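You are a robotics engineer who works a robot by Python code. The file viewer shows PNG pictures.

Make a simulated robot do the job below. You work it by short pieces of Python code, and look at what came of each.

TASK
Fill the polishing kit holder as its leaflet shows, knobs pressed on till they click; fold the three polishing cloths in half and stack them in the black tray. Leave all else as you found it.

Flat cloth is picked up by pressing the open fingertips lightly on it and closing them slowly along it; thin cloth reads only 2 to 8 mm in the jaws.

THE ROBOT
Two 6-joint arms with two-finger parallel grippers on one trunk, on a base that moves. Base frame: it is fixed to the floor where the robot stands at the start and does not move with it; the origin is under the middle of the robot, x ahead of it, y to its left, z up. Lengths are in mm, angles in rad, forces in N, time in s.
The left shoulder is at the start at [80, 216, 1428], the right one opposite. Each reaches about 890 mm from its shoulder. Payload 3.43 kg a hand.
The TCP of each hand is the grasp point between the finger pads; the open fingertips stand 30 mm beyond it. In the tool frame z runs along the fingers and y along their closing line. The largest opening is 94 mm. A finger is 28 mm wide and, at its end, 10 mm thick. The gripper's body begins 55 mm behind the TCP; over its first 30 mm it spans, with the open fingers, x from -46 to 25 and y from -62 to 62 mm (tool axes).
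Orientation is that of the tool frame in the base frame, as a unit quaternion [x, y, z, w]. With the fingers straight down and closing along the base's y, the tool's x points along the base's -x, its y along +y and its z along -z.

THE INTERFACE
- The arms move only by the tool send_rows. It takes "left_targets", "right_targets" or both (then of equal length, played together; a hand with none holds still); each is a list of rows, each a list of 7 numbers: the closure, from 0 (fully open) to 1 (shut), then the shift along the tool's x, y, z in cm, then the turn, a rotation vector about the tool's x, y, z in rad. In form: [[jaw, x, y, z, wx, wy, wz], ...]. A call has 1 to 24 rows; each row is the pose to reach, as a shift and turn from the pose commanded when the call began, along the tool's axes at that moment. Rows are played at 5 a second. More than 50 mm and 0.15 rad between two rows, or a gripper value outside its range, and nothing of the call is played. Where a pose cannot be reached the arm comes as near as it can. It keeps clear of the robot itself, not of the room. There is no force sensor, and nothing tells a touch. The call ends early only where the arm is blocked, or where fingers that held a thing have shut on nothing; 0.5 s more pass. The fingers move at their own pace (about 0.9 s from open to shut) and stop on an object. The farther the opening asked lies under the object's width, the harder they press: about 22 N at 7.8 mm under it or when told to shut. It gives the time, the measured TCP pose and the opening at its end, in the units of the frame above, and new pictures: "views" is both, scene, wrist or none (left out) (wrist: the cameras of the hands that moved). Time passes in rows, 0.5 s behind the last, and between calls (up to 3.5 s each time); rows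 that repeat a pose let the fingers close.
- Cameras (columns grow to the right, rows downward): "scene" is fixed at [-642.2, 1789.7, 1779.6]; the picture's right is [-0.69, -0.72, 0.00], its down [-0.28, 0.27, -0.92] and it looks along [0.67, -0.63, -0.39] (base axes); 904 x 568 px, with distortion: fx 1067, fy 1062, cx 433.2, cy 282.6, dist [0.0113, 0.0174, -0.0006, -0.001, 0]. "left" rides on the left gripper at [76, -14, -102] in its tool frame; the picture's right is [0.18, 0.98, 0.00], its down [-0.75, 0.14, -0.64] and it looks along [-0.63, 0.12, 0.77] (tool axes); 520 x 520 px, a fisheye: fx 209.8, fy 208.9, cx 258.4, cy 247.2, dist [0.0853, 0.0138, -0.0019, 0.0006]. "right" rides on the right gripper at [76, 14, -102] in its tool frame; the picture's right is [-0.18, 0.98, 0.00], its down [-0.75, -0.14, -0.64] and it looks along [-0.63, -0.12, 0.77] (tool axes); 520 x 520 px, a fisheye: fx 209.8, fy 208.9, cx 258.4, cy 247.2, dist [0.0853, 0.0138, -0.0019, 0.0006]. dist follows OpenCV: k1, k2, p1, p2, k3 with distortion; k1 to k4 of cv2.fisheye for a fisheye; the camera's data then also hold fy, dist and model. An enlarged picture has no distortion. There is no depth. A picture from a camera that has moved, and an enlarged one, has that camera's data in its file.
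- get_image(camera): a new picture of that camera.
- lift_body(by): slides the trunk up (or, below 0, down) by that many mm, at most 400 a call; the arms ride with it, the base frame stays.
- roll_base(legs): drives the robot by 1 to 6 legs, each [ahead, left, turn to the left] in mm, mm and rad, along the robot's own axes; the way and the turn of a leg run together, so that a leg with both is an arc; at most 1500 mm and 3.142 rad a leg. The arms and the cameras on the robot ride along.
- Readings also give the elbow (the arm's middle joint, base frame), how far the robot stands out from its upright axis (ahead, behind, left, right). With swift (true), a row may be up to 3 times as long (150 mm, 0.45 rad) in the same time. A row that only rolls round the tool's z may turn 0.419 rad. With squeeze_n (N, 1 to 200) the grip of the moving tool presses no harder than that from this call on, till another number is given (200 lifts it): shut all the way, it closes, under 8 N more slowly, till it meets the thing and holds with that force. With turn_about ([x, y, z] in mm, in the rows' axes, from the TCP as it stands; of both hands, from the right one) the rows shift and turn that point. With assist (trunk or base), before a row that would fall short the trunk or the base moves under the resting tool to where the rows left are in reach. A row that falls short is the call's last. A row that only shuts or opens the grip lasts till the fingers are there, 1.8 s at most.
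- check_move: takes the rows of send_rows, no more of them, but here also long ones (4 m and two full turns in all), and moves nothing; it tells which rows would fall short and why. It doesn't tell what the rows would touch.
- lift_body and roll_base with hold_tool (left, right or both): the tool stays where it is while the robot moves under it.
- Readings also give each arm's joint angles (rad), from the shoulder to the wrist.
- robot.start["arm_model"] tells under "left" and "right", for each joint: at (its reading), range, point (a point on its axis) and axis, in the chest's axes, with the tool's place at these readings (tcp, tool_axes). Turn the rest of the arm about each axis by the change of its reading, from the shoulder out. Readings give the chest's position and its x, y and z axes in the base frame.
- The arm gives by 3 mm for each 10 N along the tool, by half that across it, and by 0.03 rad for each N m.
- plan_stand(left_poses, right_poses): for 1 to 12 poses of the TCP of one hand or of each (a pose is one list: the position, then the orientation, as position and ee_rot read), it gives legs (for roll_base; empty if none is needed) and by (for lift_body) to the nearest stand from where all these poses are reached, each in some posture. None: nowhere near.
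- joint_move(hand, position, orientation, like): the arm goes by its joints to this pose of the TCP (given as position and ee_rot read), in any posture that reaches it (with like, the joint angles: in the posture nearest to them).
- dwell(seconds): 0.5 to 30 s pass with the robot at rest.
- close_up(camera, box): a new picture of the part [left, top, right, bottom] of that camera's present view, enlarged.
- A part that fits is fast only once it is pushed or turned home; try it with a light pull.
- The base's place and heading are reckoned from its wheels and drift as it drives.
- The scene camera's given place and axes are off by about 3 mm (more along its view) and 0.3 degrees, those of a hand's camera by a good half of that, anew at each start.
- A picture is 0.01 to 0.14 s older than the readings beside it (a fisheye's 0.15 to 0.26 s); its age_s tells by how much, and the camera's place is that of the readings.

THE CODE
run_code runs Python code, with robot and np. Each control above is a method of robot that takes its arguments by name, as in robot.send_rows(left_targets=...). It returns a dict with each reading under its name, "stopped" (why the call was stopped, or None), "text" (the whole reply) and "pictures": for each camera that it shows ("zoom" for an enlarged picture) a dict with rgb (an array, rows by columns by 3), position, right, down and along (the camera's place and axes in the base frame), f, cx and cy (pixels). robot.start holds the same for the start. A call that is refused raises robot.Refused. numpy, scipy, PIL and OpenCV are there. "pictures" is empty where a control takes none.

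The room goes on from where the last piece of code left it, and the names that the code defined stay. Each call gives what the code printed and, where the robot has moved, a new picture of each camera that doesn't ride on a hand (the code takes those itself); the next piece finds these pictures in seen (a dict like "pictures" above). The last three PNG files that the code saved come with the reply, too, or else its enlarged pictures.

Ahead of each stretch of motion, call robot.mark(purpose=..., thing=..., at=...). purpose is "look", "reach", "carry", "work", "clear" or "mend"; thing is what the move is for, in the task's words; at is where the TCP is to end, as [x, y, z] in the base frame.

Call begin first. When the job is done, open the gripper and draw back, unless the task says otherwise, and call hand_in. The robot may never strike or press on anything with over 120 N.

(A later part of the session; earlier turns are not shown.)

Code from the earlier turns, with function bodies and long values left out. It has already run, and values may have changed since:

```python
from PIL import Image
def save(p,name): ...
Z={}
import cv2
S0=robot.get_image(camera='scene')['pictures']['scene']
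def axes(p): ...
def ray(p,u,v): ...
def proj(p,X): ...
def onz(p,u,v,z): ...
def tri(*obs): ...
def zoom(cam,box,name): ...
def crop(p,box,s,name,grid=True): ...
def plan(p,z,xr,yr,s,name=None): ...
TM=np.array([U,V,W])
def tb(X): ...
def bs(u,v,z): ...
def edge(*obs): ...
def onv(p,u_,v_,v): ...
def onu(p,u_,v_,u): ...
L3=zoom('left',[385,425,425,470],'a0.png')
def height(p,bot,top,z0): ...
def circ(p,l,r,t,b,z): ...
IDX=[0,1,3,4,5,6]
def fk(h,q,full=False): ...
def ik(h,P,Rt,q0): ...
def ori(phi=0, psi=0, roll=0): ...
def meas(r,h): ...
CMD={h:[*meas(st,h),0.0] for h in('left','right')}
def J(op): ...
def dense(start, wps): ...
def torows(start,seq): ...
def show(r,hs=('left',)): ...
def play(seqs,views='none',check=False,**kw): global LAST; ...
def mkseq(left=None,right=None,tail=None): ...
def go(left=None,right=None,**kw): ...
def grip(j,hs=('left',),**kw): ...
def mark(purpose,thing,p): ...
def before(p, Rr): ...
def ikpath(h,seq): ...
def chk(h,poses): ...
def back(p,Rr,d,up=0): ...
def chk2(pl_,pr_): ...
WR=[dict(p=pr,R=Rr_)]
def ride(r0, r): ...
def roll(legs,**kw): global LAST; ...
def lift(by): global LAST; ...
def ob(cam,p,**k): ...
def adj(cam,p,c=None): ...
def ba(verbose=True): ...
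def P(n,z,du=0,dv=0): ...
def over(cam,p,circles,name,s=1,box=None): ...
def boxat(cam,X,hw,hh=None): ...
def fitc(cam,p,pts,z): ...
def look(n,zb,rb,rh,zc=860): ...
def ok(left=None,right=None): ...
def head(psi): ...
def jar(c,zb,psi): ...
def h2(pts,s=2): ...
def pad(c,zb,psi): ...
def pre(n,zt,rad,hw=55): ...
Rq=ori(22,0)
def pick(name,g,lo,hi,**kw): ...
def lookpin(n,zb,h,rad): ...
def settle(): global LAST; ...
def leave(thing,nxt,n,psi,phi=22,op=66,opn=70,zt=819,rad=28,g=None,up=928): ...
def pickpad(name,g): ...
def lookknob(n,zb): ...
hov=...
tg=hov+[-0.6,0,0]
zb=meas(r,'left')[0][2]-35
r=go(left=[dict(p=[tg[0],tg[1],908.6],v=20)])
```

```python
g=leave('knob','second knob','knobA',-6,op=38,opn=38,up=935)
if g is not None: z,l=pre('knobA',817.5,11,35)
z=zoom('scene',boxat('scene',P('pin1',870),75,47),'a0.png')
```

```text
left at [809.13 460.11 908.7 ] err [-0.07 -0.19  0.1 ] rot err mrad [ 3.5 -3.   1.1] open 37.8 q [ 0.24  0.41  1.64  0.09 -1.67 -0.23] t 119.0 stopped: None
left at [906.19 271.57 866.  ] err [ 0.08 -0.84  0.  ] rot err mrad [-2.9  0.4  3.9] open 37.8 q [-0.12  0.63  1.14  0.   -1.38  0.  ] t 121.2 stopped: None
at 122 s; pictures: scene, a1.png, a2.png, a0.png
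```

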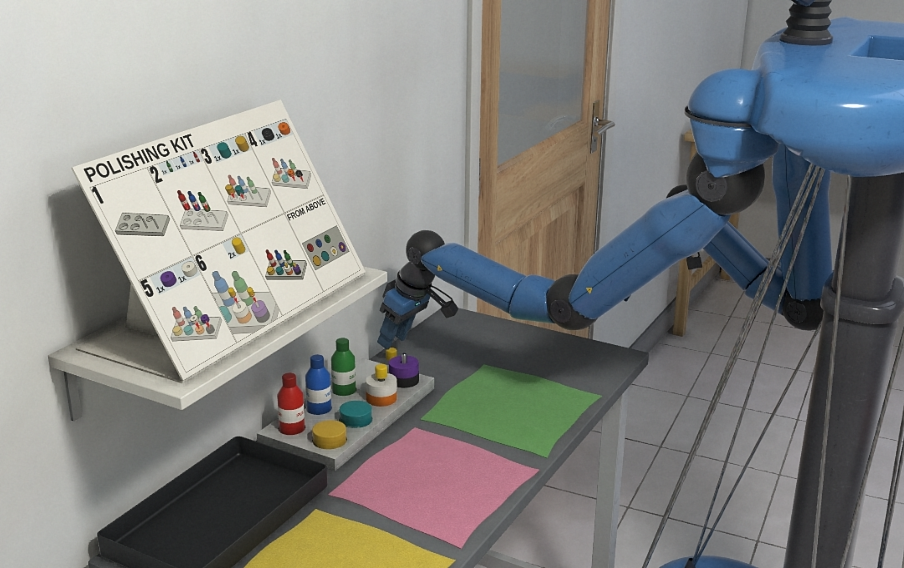

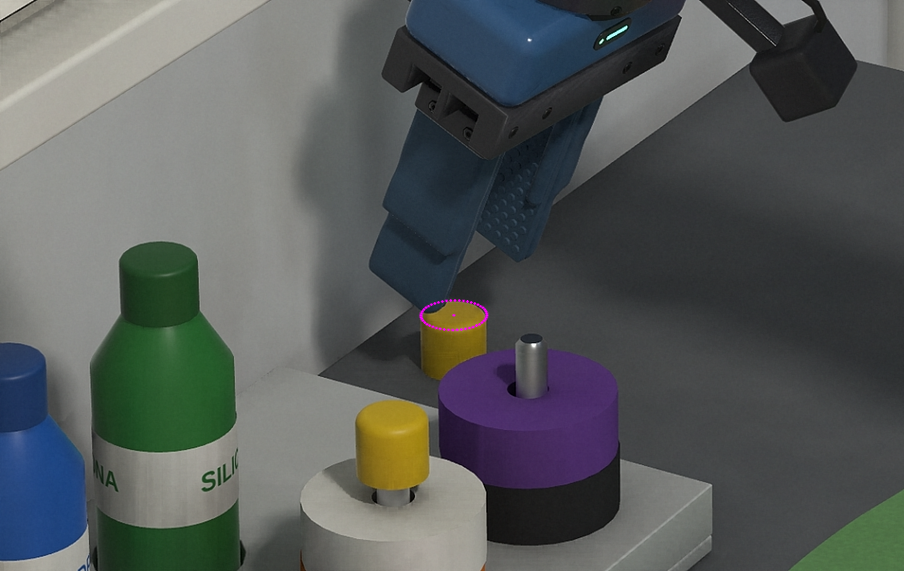

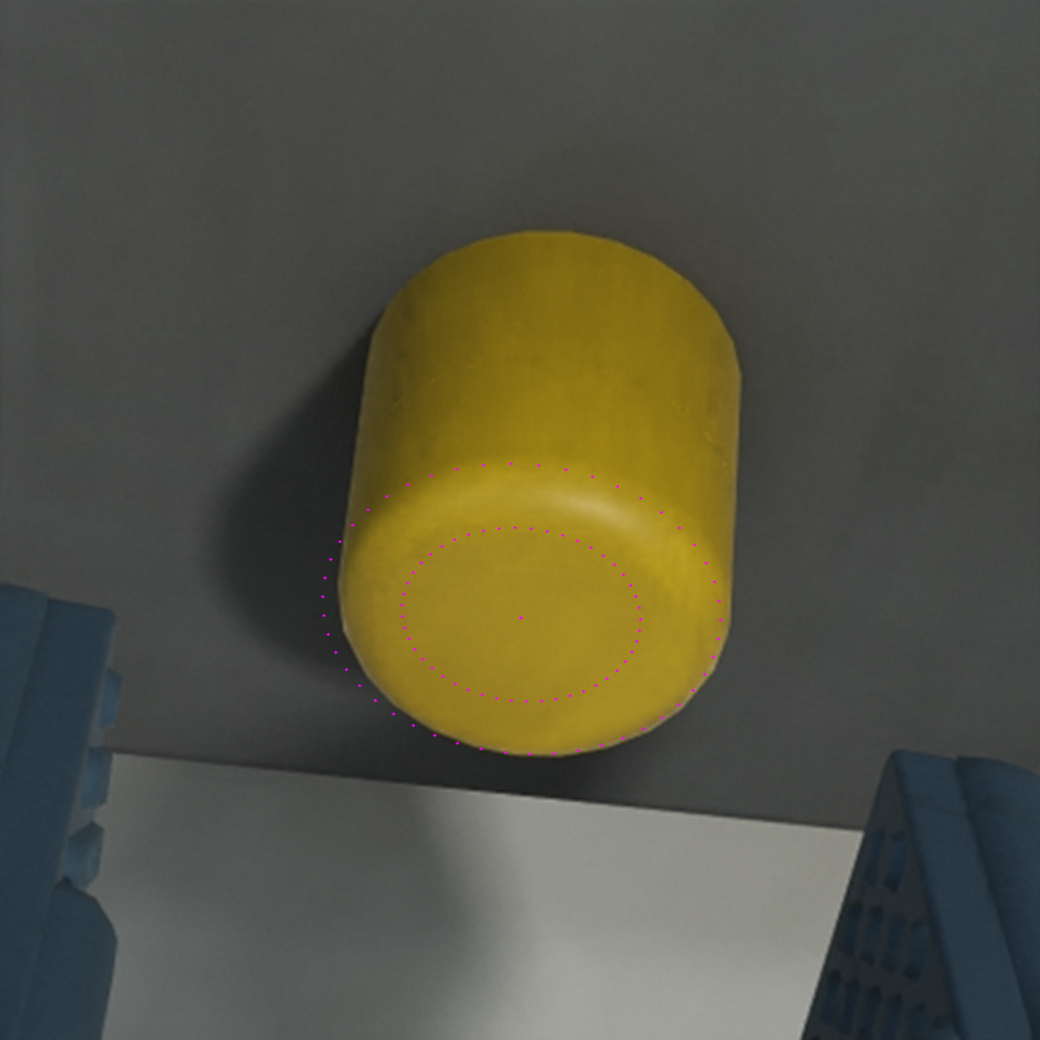

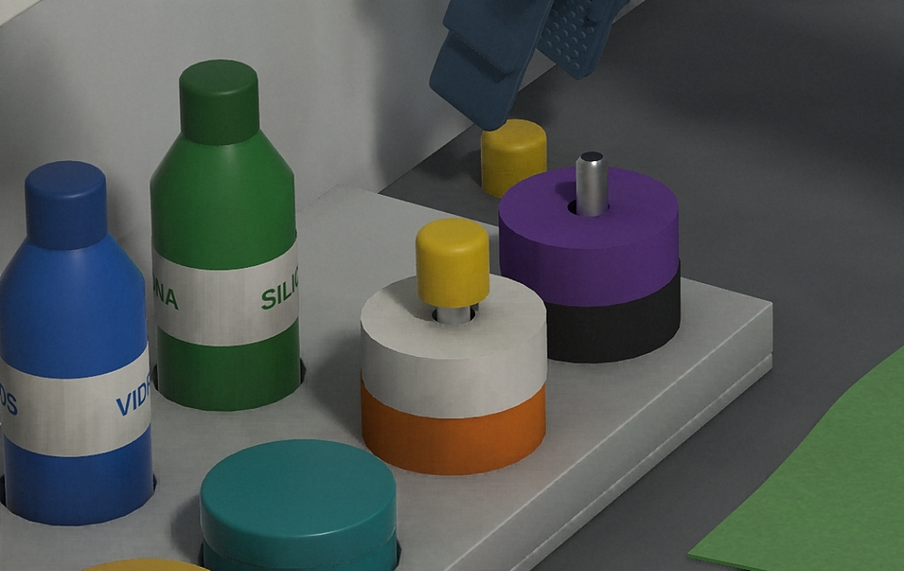

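```python
g=g+1.8*CMD['left'][1][:,1]+0.4*head(-6)
if pick('second knob',g,18,26):
    hov=pad((817.5,380.1),886,0)
    mark('carry','second knob',pad((817.5,380.1),870,0))
    r=go(left=[dict(p=g+[-12,12,100],v=160,r=40),dict(p=hov+[0,0,12],R=Rq,v=170,r=10),dict(p=hov,v=50)]);show(settle())
    z,l=lookknob('pin2',886)
```

```text
left at [906.59 273.64 833.6 ] err [-0.11 -0.52 -0.4 ] rot err mrad [-4.8  0.8  3.5] open 37.8 q [-0.11  0.62  1.04  0.01 -1.28 -0.  ] t 122.7 stopped: None
left at [906.81 273.68 833.3 ] err [ 0.11 -0.48 -0.7 ] rot err mrad [-5.2  1.2 -4.9] open 21.0 q [-0.11  0.63  1.04  0.01 -1.28 -0.01] t 123.6 stopped: None
left at [809.07 379.61 920.6 ] err [-0.23 -0.49 -0.4 ] rot err mrad [ 0.7 -0.2 -3.8] open 21.0 q [ 0.08  0.39  1.72  0.04 -1.72 -0.08] t 125.8 stopped: None
left at [808.85 379.57 920.7 ] err [-0.45 -0.53 -0.3 ] rot err mrad [ 0.7 -0.2 -3.8] open 21.0 q [ 0.08  0.39  1.72  0.04 -1.72 -0.08] t 126.3 stopped: None
at 126 s; pictures: scene, a0.png, a1.png
```

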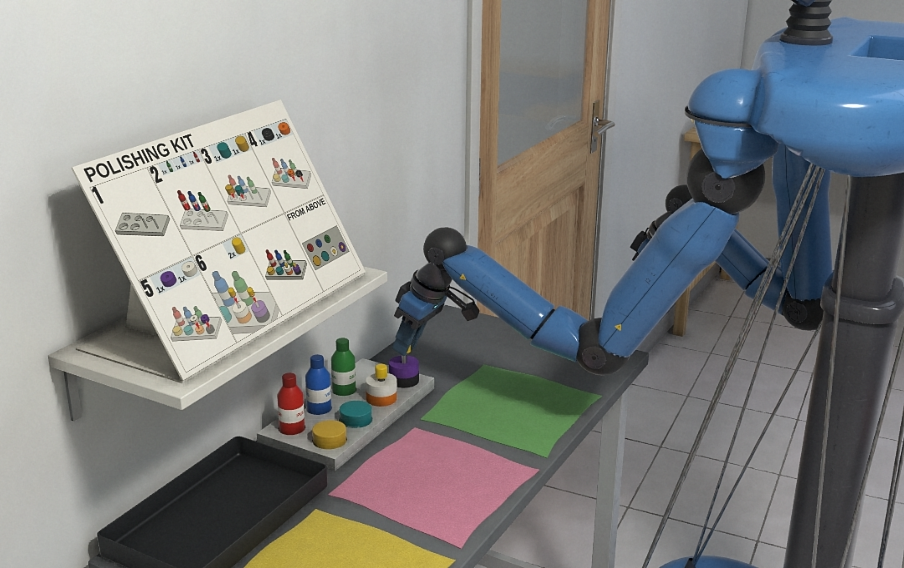

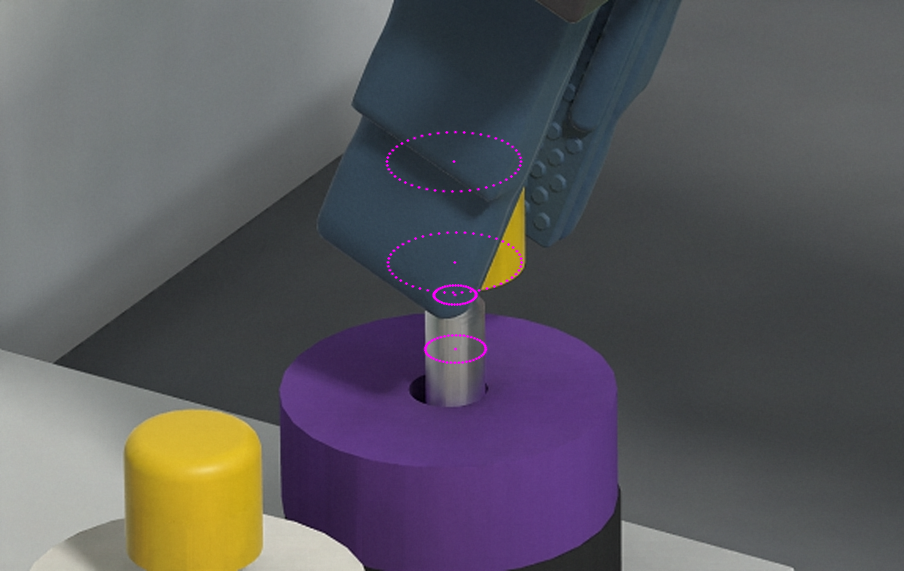

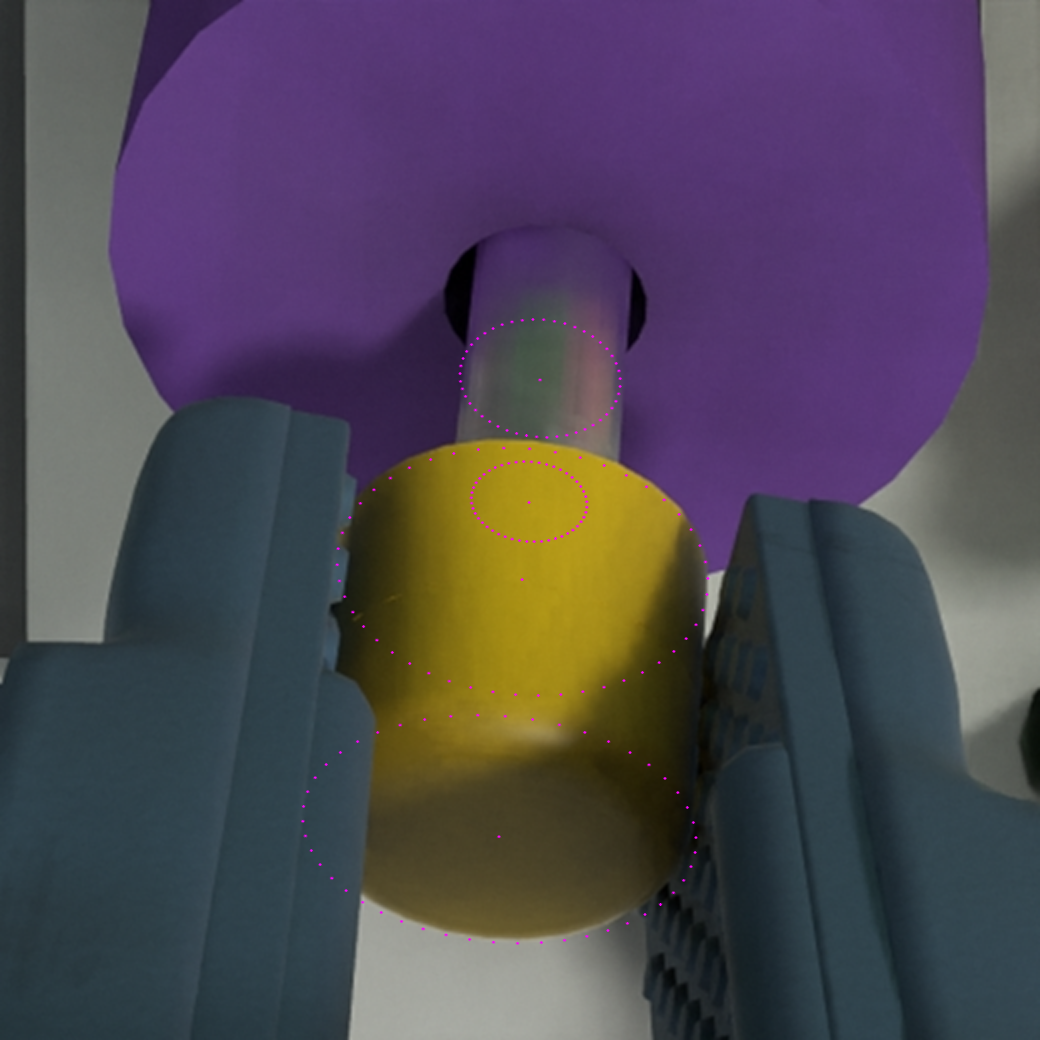

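```python
tg=hov+[0.5,0.5,0]
mark('work','second knob',[tg[0],tg[1],905])
r=go(left=[dict(p=tg-[0,0,2],v=15,r=1),dict(p=[tg[0],tg[1],903],v=20),dict(p=[tg[0],tg[1],896.3],v=14)])
zp=meas(r,'left')[0][2]
z,l=lookknob('pin2',zp-35)
```

```text
left at [808.97 379.95 904.7 ] err [-0.83 -0.65  8.4 ] rot err mrad [  2.6 -14.8  -3.2] open 21.0 q [ 0.08  0.37  1.69  0.04 -1.66 -0.09] t 128.3 stopped: None
at 128 s; pictures: scene, a0.png, a1.png
```

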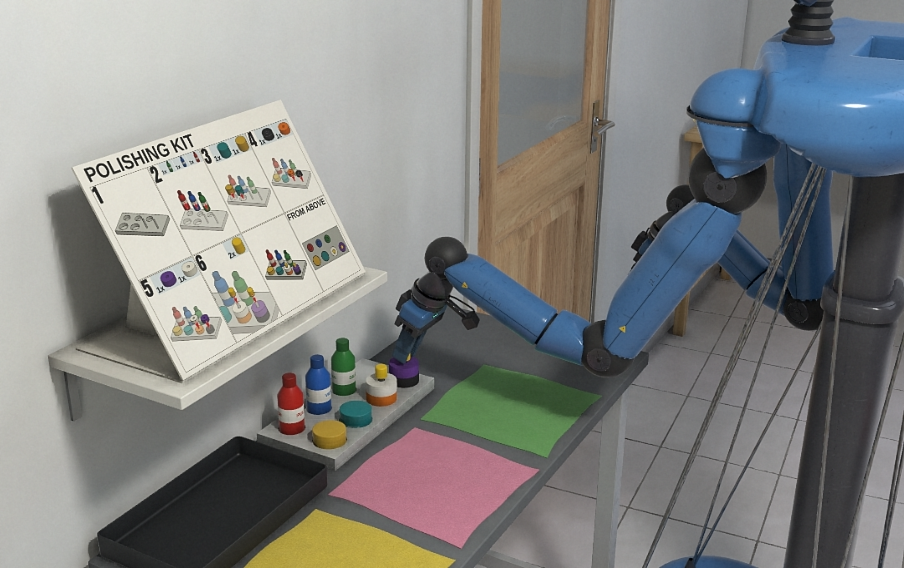

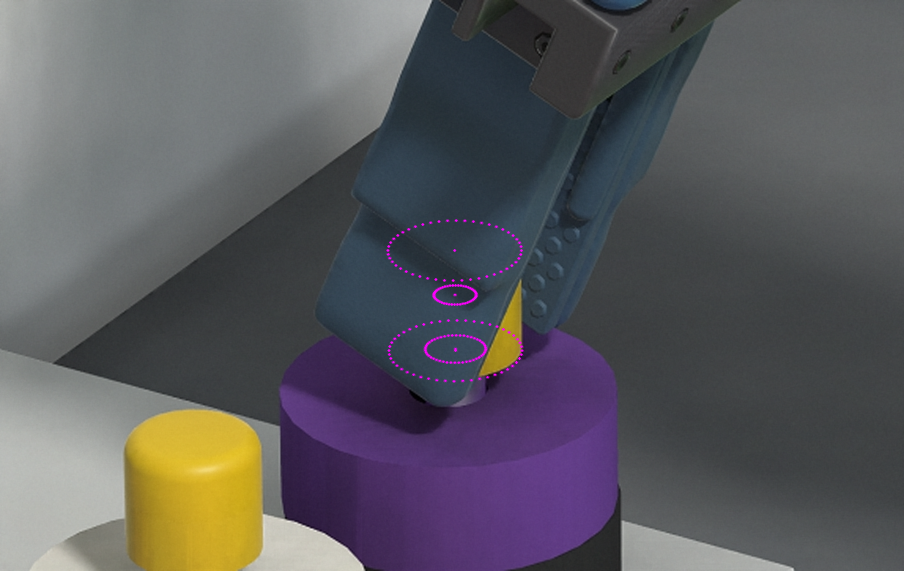

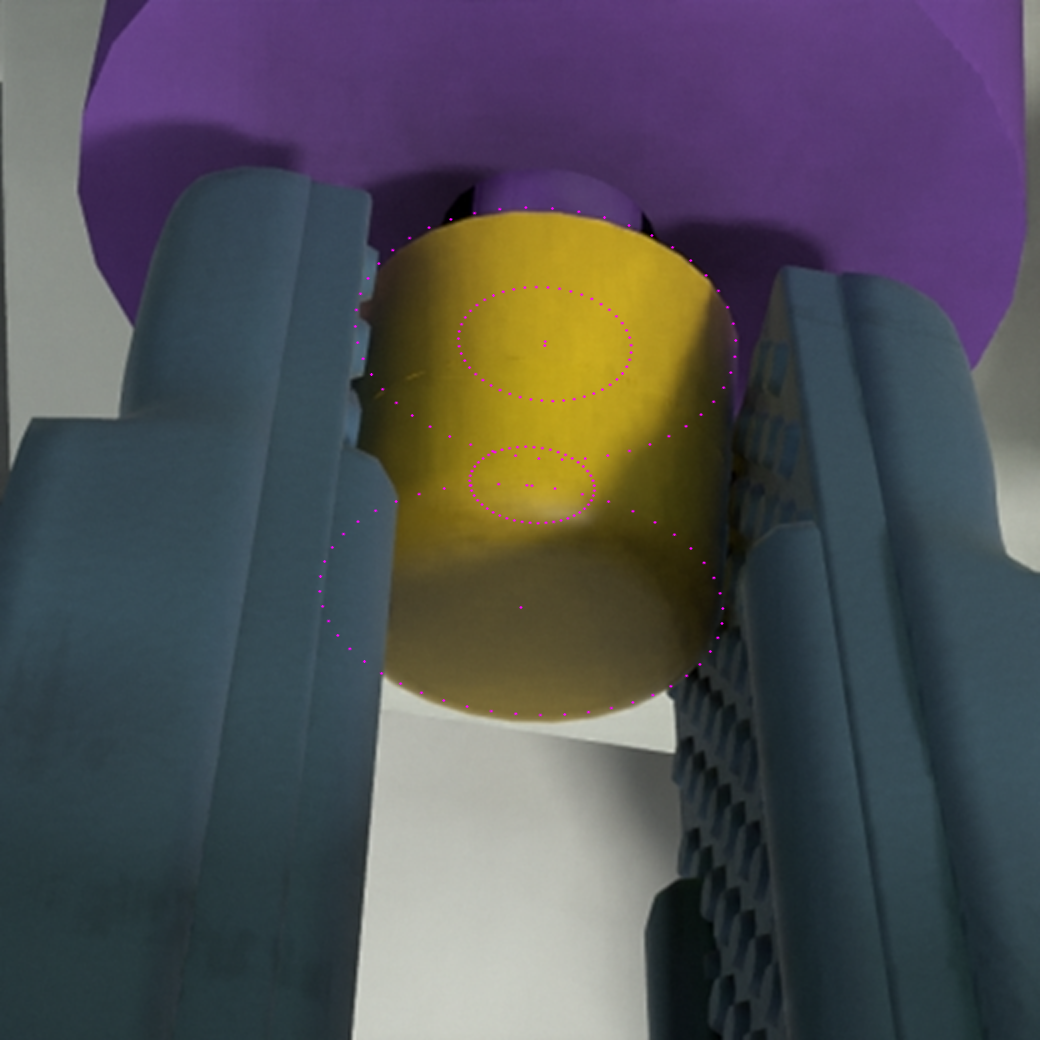

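```python
mark('work','second knob',[tg[0],tg[1],zp+3])
r=go(left=[dict(p=[tg[0],tg[1],zp+3],v=20)])
z,l=lookknob('pin2',870.3)
```

```text
left at [809.31 380.06 904.8 ] err [-0.49 -0.54 -2.9 ] rot err mrad [-1.   2.  -4.1] open 21.0 q [ 0.08  0.37  1.69  0.04 -1.68 -0.09] t 129.2 stopped: None
at 129 s; pictures: scene, a0.png, a1.png
```

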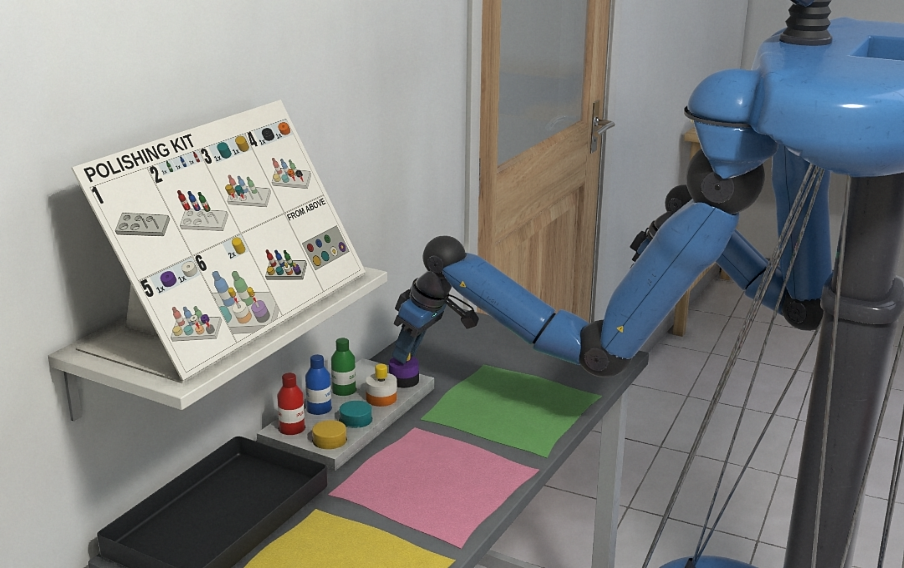

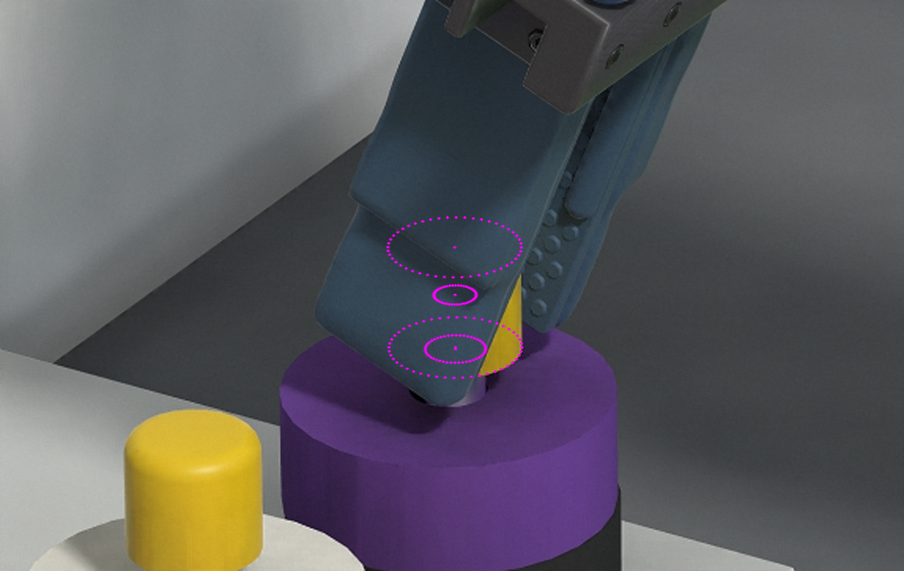

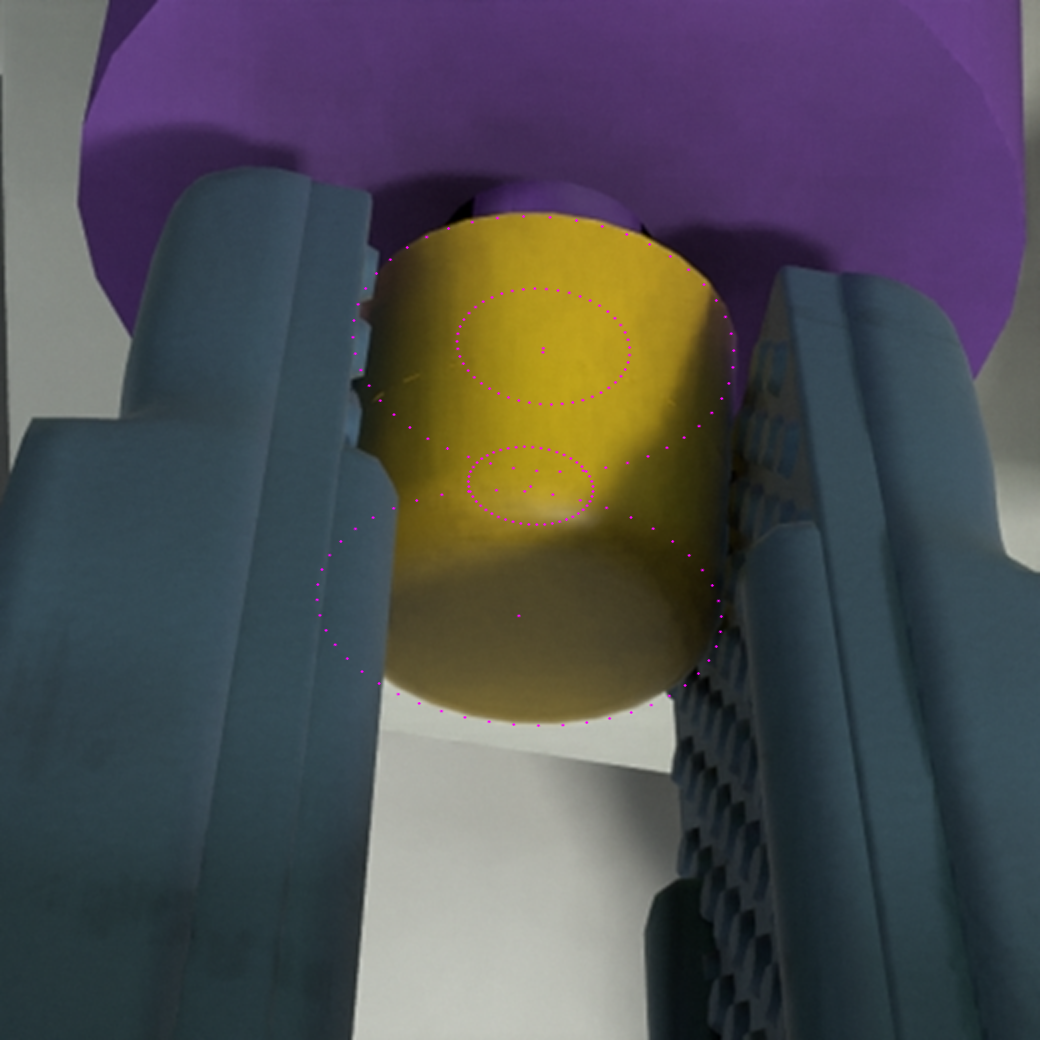

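```python
A3,A4,A5=[adj('s',Z[i]) for i in (3,4,5)]
print('green',[tb(onz(A3,*q,800)) for q in [(292,126),(702,236),(513,452),(71,318)]])
print('pink',[tb(onz(A4,*q,800)) for q in [(400,70),(833,217),(561,493),(99,305)]])
print('yellow',[tb(onz(A4,*q,800)) for q in [(54,355),(540,534)]])
print('tray h',height(A5,(827,259),(827,193),799),height(A5,(68,492),(60,420),799))
for zt in (839,841):
  print('rim',zt,[tb(onz(A5,*q,zt)) for q in [(530,91),(700,143),(822,190),(600,378),(385,556),(200,487),(60,420),(300,248)]])
print('floor',[tb(onz(A5,*q,802)) for q in [(530,152),(125,440)]])
As=adj('s',S0)
im=plan(As,800,[150,900],[330,1330],1.0,'a0.png')
def tplan(cam,p,z,ur,vr,s,name,g=50):
    q=adj(cam,p);us=np.arange(ur[1],ur[0],-1/s);vs=np.arange(vr[1],vr[0],-1/s)
    A,B=np.meshgrid(us,vs,indexing='ij');X=np.c_[A.ravel(),B.ravel(),np.full(A.size,z)]@TM
    uv=proj(q,X).astype(np.float32)
    im=cv2.remap(p['rgb'],uv[:,0].reshape(A.shape),uv[:,1].reshape(A.shape),cv2.INTER_CUBIC);im2=im.copy()
    for x in range(int(np.ceil(ur[0]/g))*g,int(ur[1]),g):
        v=int(round((ur[1]-x)*s));cv2.line(im2,(0,v),(im.shape[1],v),(255,255,255),1)
    for y in range(int(np.ceil(vr[0]/g))*g,int(vr[1]),g):
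        u=int(round((vr[1]-y)*s));cv2.line(im2,(u,0),(u,im.shape[0]),(255,255,255),1)
    im2=cv2.addWeighted(im,.75,im2,.25,0)
    for x in range(int(np.ceil(ur[0]/g))*g,int(ur[1]),g): cv2.putText(im2,str(x),(2,int((ur[1]-x)*s)-2),0,.4,(0,255,255),1)
    for y in range(int(np.ceil(vr[0]/g))*g,int(vr[1]),g): cv2.putText(im2,str(y),(int((vr[1]-y)*s)+2,12),0,.4,(0,255,255),1)
    if name: Image.fromarray(im2).save(name)
    return im
tplan('s',S0,800,[450,980],[150,1100],1.3,'a0.png');
tplan('s',S0,840,[450,980],[150,1100],1.3,'a1.png');
```

```text
green [array([738.89, 203.98, 800.  ]), array([487.58, 206.83, 800.  ]), array([487.16, 455.94, 800.  ]), array([738.71, 453.83, 800.  ])]
pink [array([732.75, 482.71, 800.  ]), array([483.73, 495.6 , 800.  ]), array([494.92, 748.1 , 800.  ]), array([745.31, 732.37, 800.  ])]
yellow [array([740.25, 774.76, 800.  ]), array([489.34, 776.83, 800.  ])]
tray h (array([762.01, 712.25, 799.  ]), np.float64(37.399999999965985)) (array([ 944.96, 1026.05,  799.  ]), np.float64(37.99999999996544))
rim 839 [array([940.87, 713.29, 839.  ]), array([837.82, 709.52, 839.  ]), array([762.04, 713.88, 839.  ]), array([759.4 , 886.42, 839.  ]), array([ 758.96, 1026.81,  839.  ]), array([ 856.5 , 1031.33,  839.  ]), array([ 941.81, 1027.39,  839.  ]), array([943.65, 876.3 , 839.  ])]
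rim 841 [array([938.63, 715.8 , 841.  ]), array([835.8 , 712.04, 841.  ]), array([760.18, 716.4 , 841.  ]), array([757.54, 888.56, 841.  ]), array([ 757.11, 1028.66,  841.  ]), array([ 854.44, 1033.17,  841.  ]), array([ 939.57, 1029.24,  841.  ]), array([941.41, 878.46, 841.  ])]
floor [array([944.37, 712.94, 802.  ]), array([947.33, 989.3 , 802.  ])]
at 129 s; pictures: a0.png, a1.png
```

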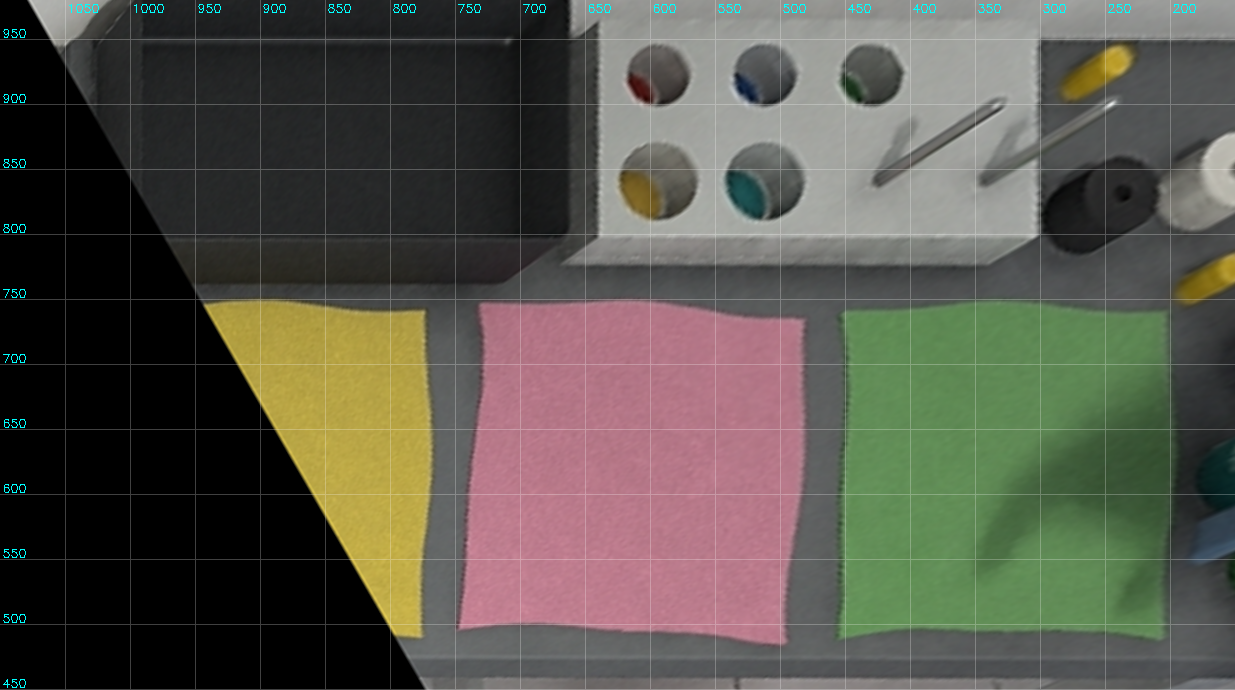

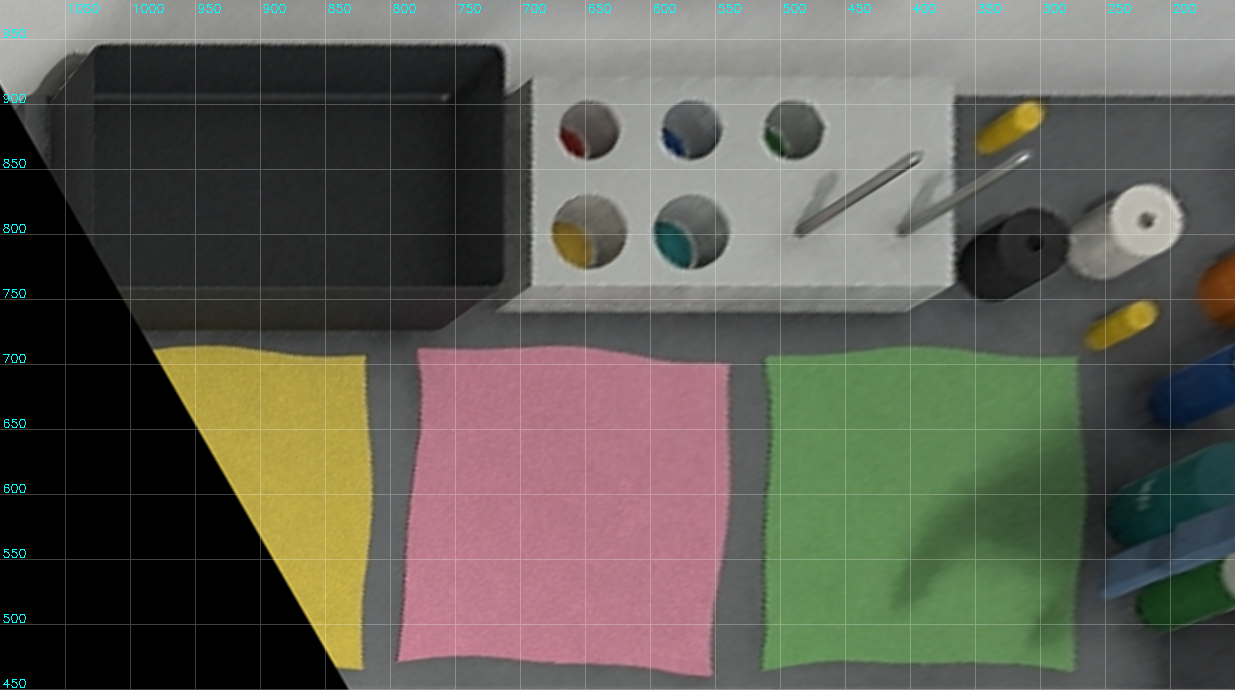

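```python
X,res=tri((adj('l',L3),201,323),(adj('s',Z[6]),871,150));print('shelf corner (left view is from before the drive)',tb(X),res)
for zz in (1111,1119): print(tb(onz(adj('s',Z[6]),871,150,zz)),tb(onz(adj('s',Z[6]),22,365,zz)))
RO={'left':-90,'right':90}
def tip(h,u,v,z,phi=0,psi=0,**k):
    Rr=ori(phi,psi,RO[h]);return dict(p=np.array([u,v,z],float)-30*Rr[:,2],R=Rr,**k)
def ikq(h,w,ub,vb,zs):
    q,e,mg=ik(h,w['p']-[ub,vb,zs],w['R'],[0,.5,0,1.3,0,-1.2,1.57 if h=='right' else 1.57]);pts=fk(h,q,True)[2]
    return q[IDX].round(2),round(e,1),round(mg,2),(pts[3]+[ub,vb,zs]).round(),(pts[5]+[ub,vb,zs]).round()
for vb,vc,z,u,phi in [(120,329,822,616,0),(120,329,955,616,50),(680,868,955,780,58),(680,868,907,925,58),(680,868,812,822,28),(680,612,822,616,0),(680,612,955,616,50),(680,897,822,616,0)]:
    for h,s in (('left',100),('right',-100)): print(vb,vc,z,h,*ikq(h,tip(h,u,vc+s,z,phi),194,vb,1348))
```

```text
shelf corner (left view is from before the drive) [ 736.61  562.37 1113.13] [1.3, 1.3]
[ 737.64  561.08 1111.  ] [ 973.41 1041.82 1111.  ]
[ 727.49  577.02 1119.  ] [ 960.44 1052.03 1119.  ]
120 329 822 left [ 0.27  0.02  1.89  0.   -1.91 -1.84] 0.0 0.1 [315. 347. 987.] [ 616.  429. 1057.]
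120 329 822 right [-0.76  0.34  1.47  0.   -1.81 -0.81] 0.0 0.2 [ 386.   10. 1018.] [ 616.  229. 1057.]
120 329 955 left [ 0.52 -0.42  2.44  0.42 -1.24 -2.07] 0.0 0.13 [ 174.  278. 1003.] [ 436.  429. 1106.]
120 329 955 right [-1.11  0.08  1.98 -0.75 -1.57 -0.66] 0.0 0.44 [303. -37. 990.] [ 436.  229. 1106.]
680 868 955 left [ 0.23 -0.07  2.06  0.23 -1.   -1.82] 0.0 0.5 [284. 898. 984.] [ 581.  968. 1080.]
680 868 955 right [-0.78  0.24  1.69 -0.7  -1.18 -0.78] 0.0 0.83 [ 360.  549. 1005.] [ 581.  768. 1080.]
680 868 907 left [ 0.16  0.29  1.46  0.2  -0.75 -1.8 ] 0.0 1.1 [ 411.  917. 1011.] [ 726.  968. 1032.]
680 868 907 right [-0.59  0.57  1.02 -0.72 -0.8  -0.68] 0.0 0.99 [ 462.  590. 1063.] [ 726.  768. 1032.]
680 868 812 left [ 0.16  0.25  1.48  0.08 -1.25 -1.74] 0.0 0.76 [ 397.  916. 1006.] [ 712.  968. 1020.]
680 868 812 right [-0.61  0.53  1.05 -0.29 -1.18 -0.91] 0.0 0.83 [ 451.  587. 1054.] [ 712.  768. 1020.]
680 612 822 left [-0.49  0.11  1.79  0.   -1.89 -1.08] 0.0 0.11 [340. 860. 992.] [ 616.  712. 1057.]
680 612 822 right [-0.14 -0.01  1.92  0.   -1.91 -1.43] 0.0 0.09 [307. 469. 985.] [ 616.  512. 1057.]
680 612 955 left [-0.85 -0.24  2.31 -0.62 -1.43 -0.84] 0.0 0.25 [239. 934. 988.] [ 436.  712. 1106.]
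680 612 955 right [-0.29 -0.48  2.48 -0.24 -1.15 -1.29] 0.0 0.09 [ 143.  426. 1010.] [ 436.  512. 1106.]
680 897 822 left [ 0.29  0.02  1.89  0.   -1.91 -1.86] 0.0 0.1 [317. 908. 987.] [ 616.  997. 1057.]
680 897 822 right [-0.77  0.35  1.45  0.   -1.8  -0.8 ] 0.0 0.21 [ 388.  575. 1021.] [ 616.  797. 1057.]
at 129 s; pictures: none, as the robot has not moved
```

```python
mark('clear','second knob',CMD['left'][0]+[0,0,45])
grip(J(50))
lift(45)
WL=[dict(**tip('left',690,415,880,14),v=200,r=60,j=J(50)),tip('left',616,429,822,0,v=160)]
WL[0]['R']=ori(16,0,-55)
WR=[dict(p=(590,60,915),R=ori(15,0,45),v=220,r=100,j=J(65)),tip('right',616,229,822,0,v=200,j=J(50))]
if ok(WL,WR):
    mark('reach','green cloth',(616,429,829))
    r=go(WL,WR);show(settle(),('left','right'))
def both(names=('a0.png','a1.png'),box=[60,0,460,330],s=2.5):
    out={}
    for h,n in zip(('left','right'),names):
        out[h]=robot.get_image(camera=h)['pictures'][h];crop(out[h],box,s,n)
    return out
B=both()
z=zoom('scene',[400,300,660,470],'a2.png')
```

```text
left at [809.81 380.33 907.9 ] err [ 0.01 -0.27  0.2 ] rot err mrad [-1.   2.  -4.1] open 50.0 q [ 0.08  0.38  1.69  0.04 -1.69 -0.09] t 130.2 stopped: None
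left at [810.41 380.26 952.1 ] err [ 0.43 -0.31 -0.13] rot err mrad [-0.7  3.8 -4.1] open 50.0 q [ 0.08  0.38  1.69  0.04 -1.69 -0.09] t 131.3 stopped: None
right at [ 558.57 -144.19  944.5 ] err [ 0.38  0.19 -0.33] rot err mrad [-1.2 -3.8  0.6] open 94.1 q [ 0.27 -0.35  2.48  0.12 -1.7  -0.23] t 131.3 stopped: None
[ 194.71  119.95 1347.3 ]
Traceback (most recent call last):
  File "code72", line 5, in <module>
    WL=[dict(**tip('left',690,415,880,14),v=200,r=60,j=J(50)),tip('left',616,429,822,0,v=160)]
                                                              ~~~^^^^^^^^^^^^^^^^^^^^^^^^^^^^
TypeError: tip() got multiple values for argument 'v'
at 131 s; pictures: scene
```

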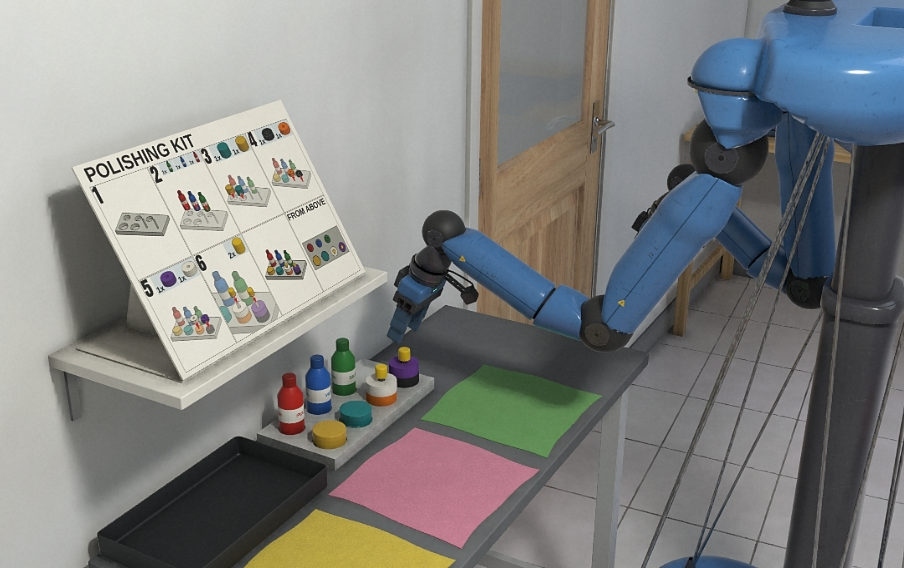

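```python
def tip(h,uu,vv,z,phi=0,psi=0,**k):
    Rr=ori(phi,psi,RO[h]);return dict(p=np.array([uu,vv,z],float)-30*Rr[:,2],R=Rr,**k)
WL=[dict(p=(690,410,925),R=ori(17,0,-50),v=220,r=60,j=J(50)),tip('left',616,429,822,0,v=200)]
WR=[dict(p=(590,60,915),R=ori(15,0,45),v=220,r=100,j=J(65)),tip('right',616,229,822,0,v=200,j=J(50))]
def both(names=('a0.png','a1.png'),box=[60,0,460,330],s=2.5):
    out={}
    for h,n in zip(('left','right'),names):
        out[h]=robot.get_image(camera=h)['pictures'][h];crop(out[h],box,s,n)
    return out
if ok(WL,WR):
    mark('reach','green cloth',(616,429,829))
    r=go(WL,WR);show(settle(),('left','right'))
    B=both()
    z=zoom('scene',[400,300,660,470],'a2.png')
```

```text
left at [615.23 428.58 852.1 ] err [-0.77 -0.42  0.1 ] rot err mrad [ 0.4  2.8 -0.2] open 50.0 q [ 0.24  0.02  1.89 -0.   -1.91 -1.83] t 134.7 stopped: None
right at [616.24 229.32 852.4 ] err [0.24 0.32 0.4 ] rot err mrad [-3.6 -5.2 -0.2] open 50.4 q [-0.75  0.33  1.49 -0.01 -1.81 -0.81] t 134.7 stopped: None
left at [615.62 428.47 852.4 ] err [-0.38 -0.53  0.4 ] rot err mrad [-0.  -0.  -0.2] open 50.0 q [ 0.24  0.02  1.89 -0.   -1.91 -1.83] t 135.2 stopped: None
right at [616.21 229.22 852.3 ] err [0.21 0.22 0.3 ] rot err mrad [-2.4 -6.8 -0.2] open 50.4 q [-0.75  0.33  1.49 -0.01 -1.81 -0.81] t 135.2 stopped: None
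at 135 s; pictures: scene, a0.png, a1.png, a2.png
```

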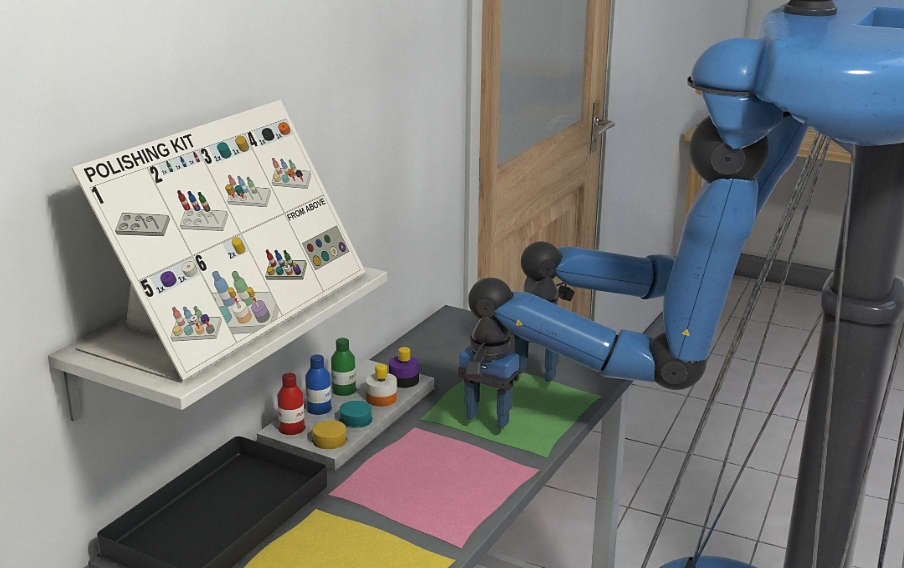

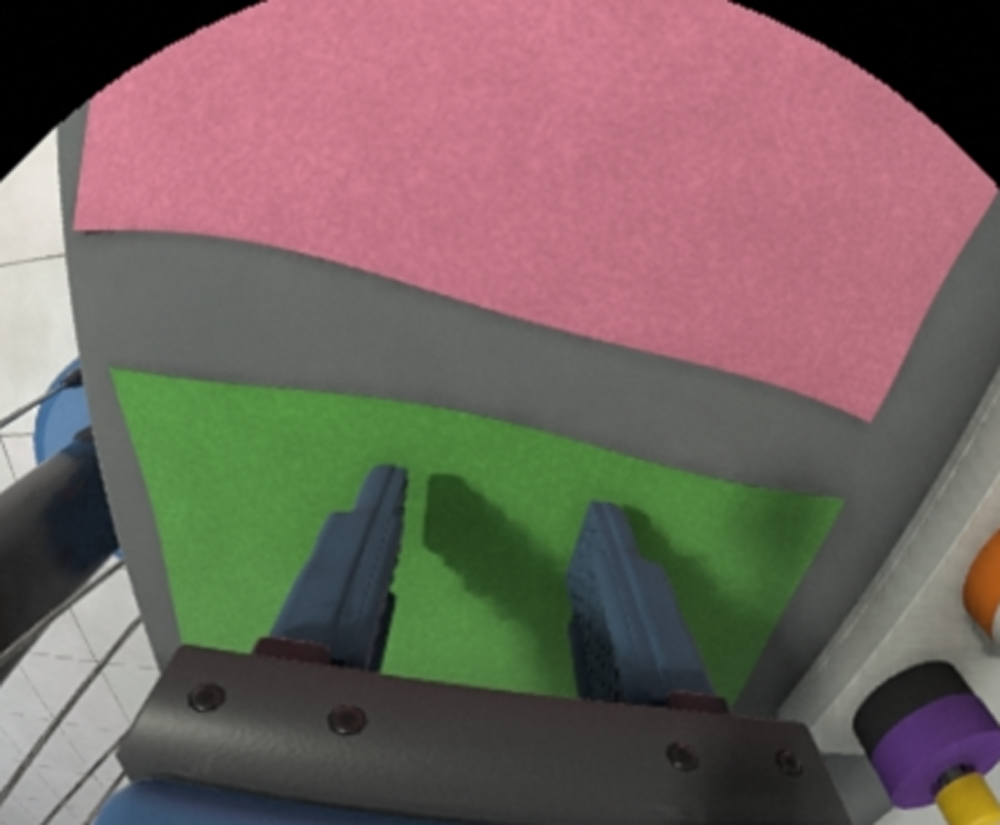

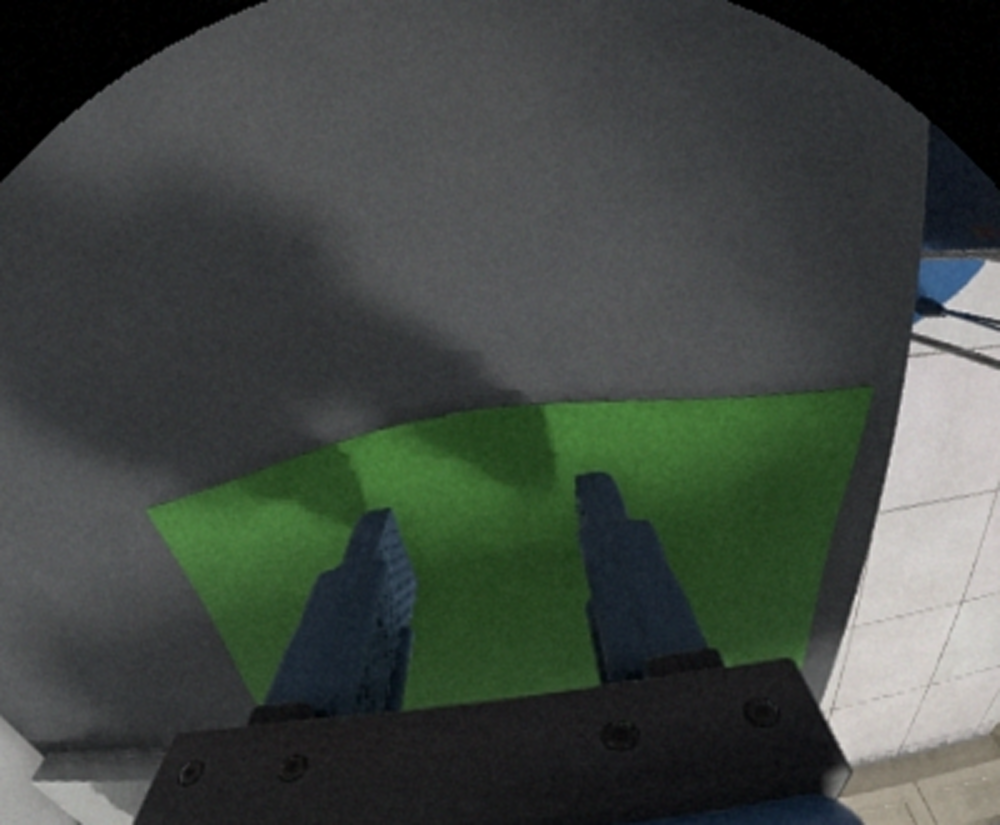

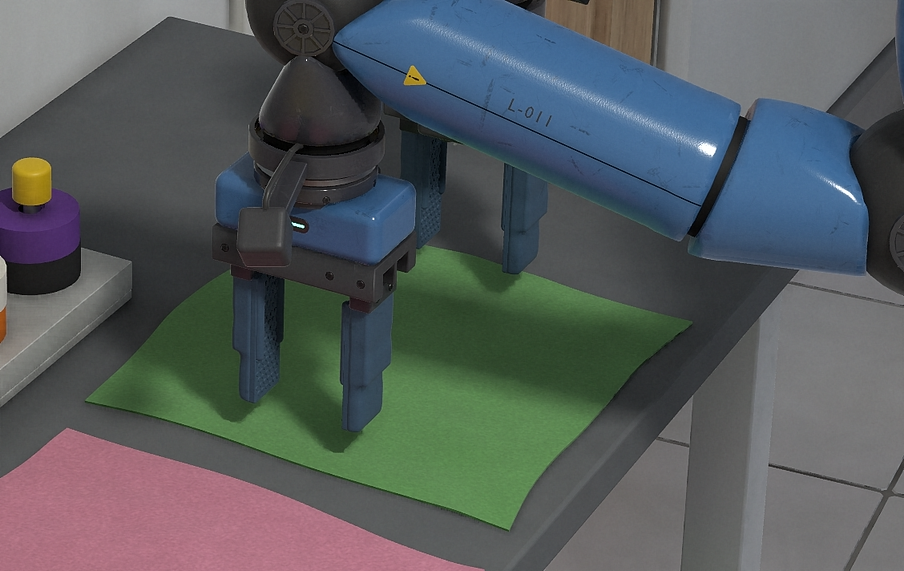

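```python
def cp(B,h,x,y,z=800.5,box=[60,0,460,330],s=2.5): return tb(onz(adj(h[0],B[h]),box[0]+(x+.5)/s-.5,box[1]+(y+.5)/s-.5,z))
cl=[cp(B,'left',111,368),cp(B,'left',842,498),cp(B,'left',76,230),cp(B,'left',871,421)];cr=[cp(B,'right',147,511),cp(B,'right',871,388)]
print(cl,cr)
ul=(cl[0][0]+cl[1][0])/2+1.5; ur=(cr[0][0]+cr[1][0])/2+1.5;print(ul,ur)
if abs(ul-616)<6 and abs(ur-616)<6:
    r=go([tip('left',ul,429,804,v=50),tip('left',ul,429,798,v=15)],[tip('right',ur,229,804,v=50),tip('right',ur,229,798,v=15)])
    z=zoom('scene',[440,350,590,450],'a2.png')
```

```text
[array([487.48, 457.86, 800.5 ]), array([736.58, 456.33, 800.5 ]), array([480.29, 500.02, 800.5 ]), array([731.92, 485.32, 800.5 ])] [array([741.55, 205.83, 800.5 ]), array([490.35, 207.31, 800.5 ])]
613.5281155834938 617.4512318919499
left at [613.62 428.43 831.8 ] err [ 0.1  -0.57  3.8 ] rot err mrad [ 2.8 -0.4 -0.2] open 50.0 q [ 0.24  0.01  1.84 -0.   -1.85 -1.83] t 137.0 stopped: None
right at [618.38 229.52 831.4 ] err [0.93 0.52 3.4 ] rot err mrad [-1.6 -1.2 -0.2] open 49.6 q [-0.74  0.33  1.42 -0.   -1.75 -0.81] t 137.0 stopped: None
at 137 s; pictures: scene, a2.png
```

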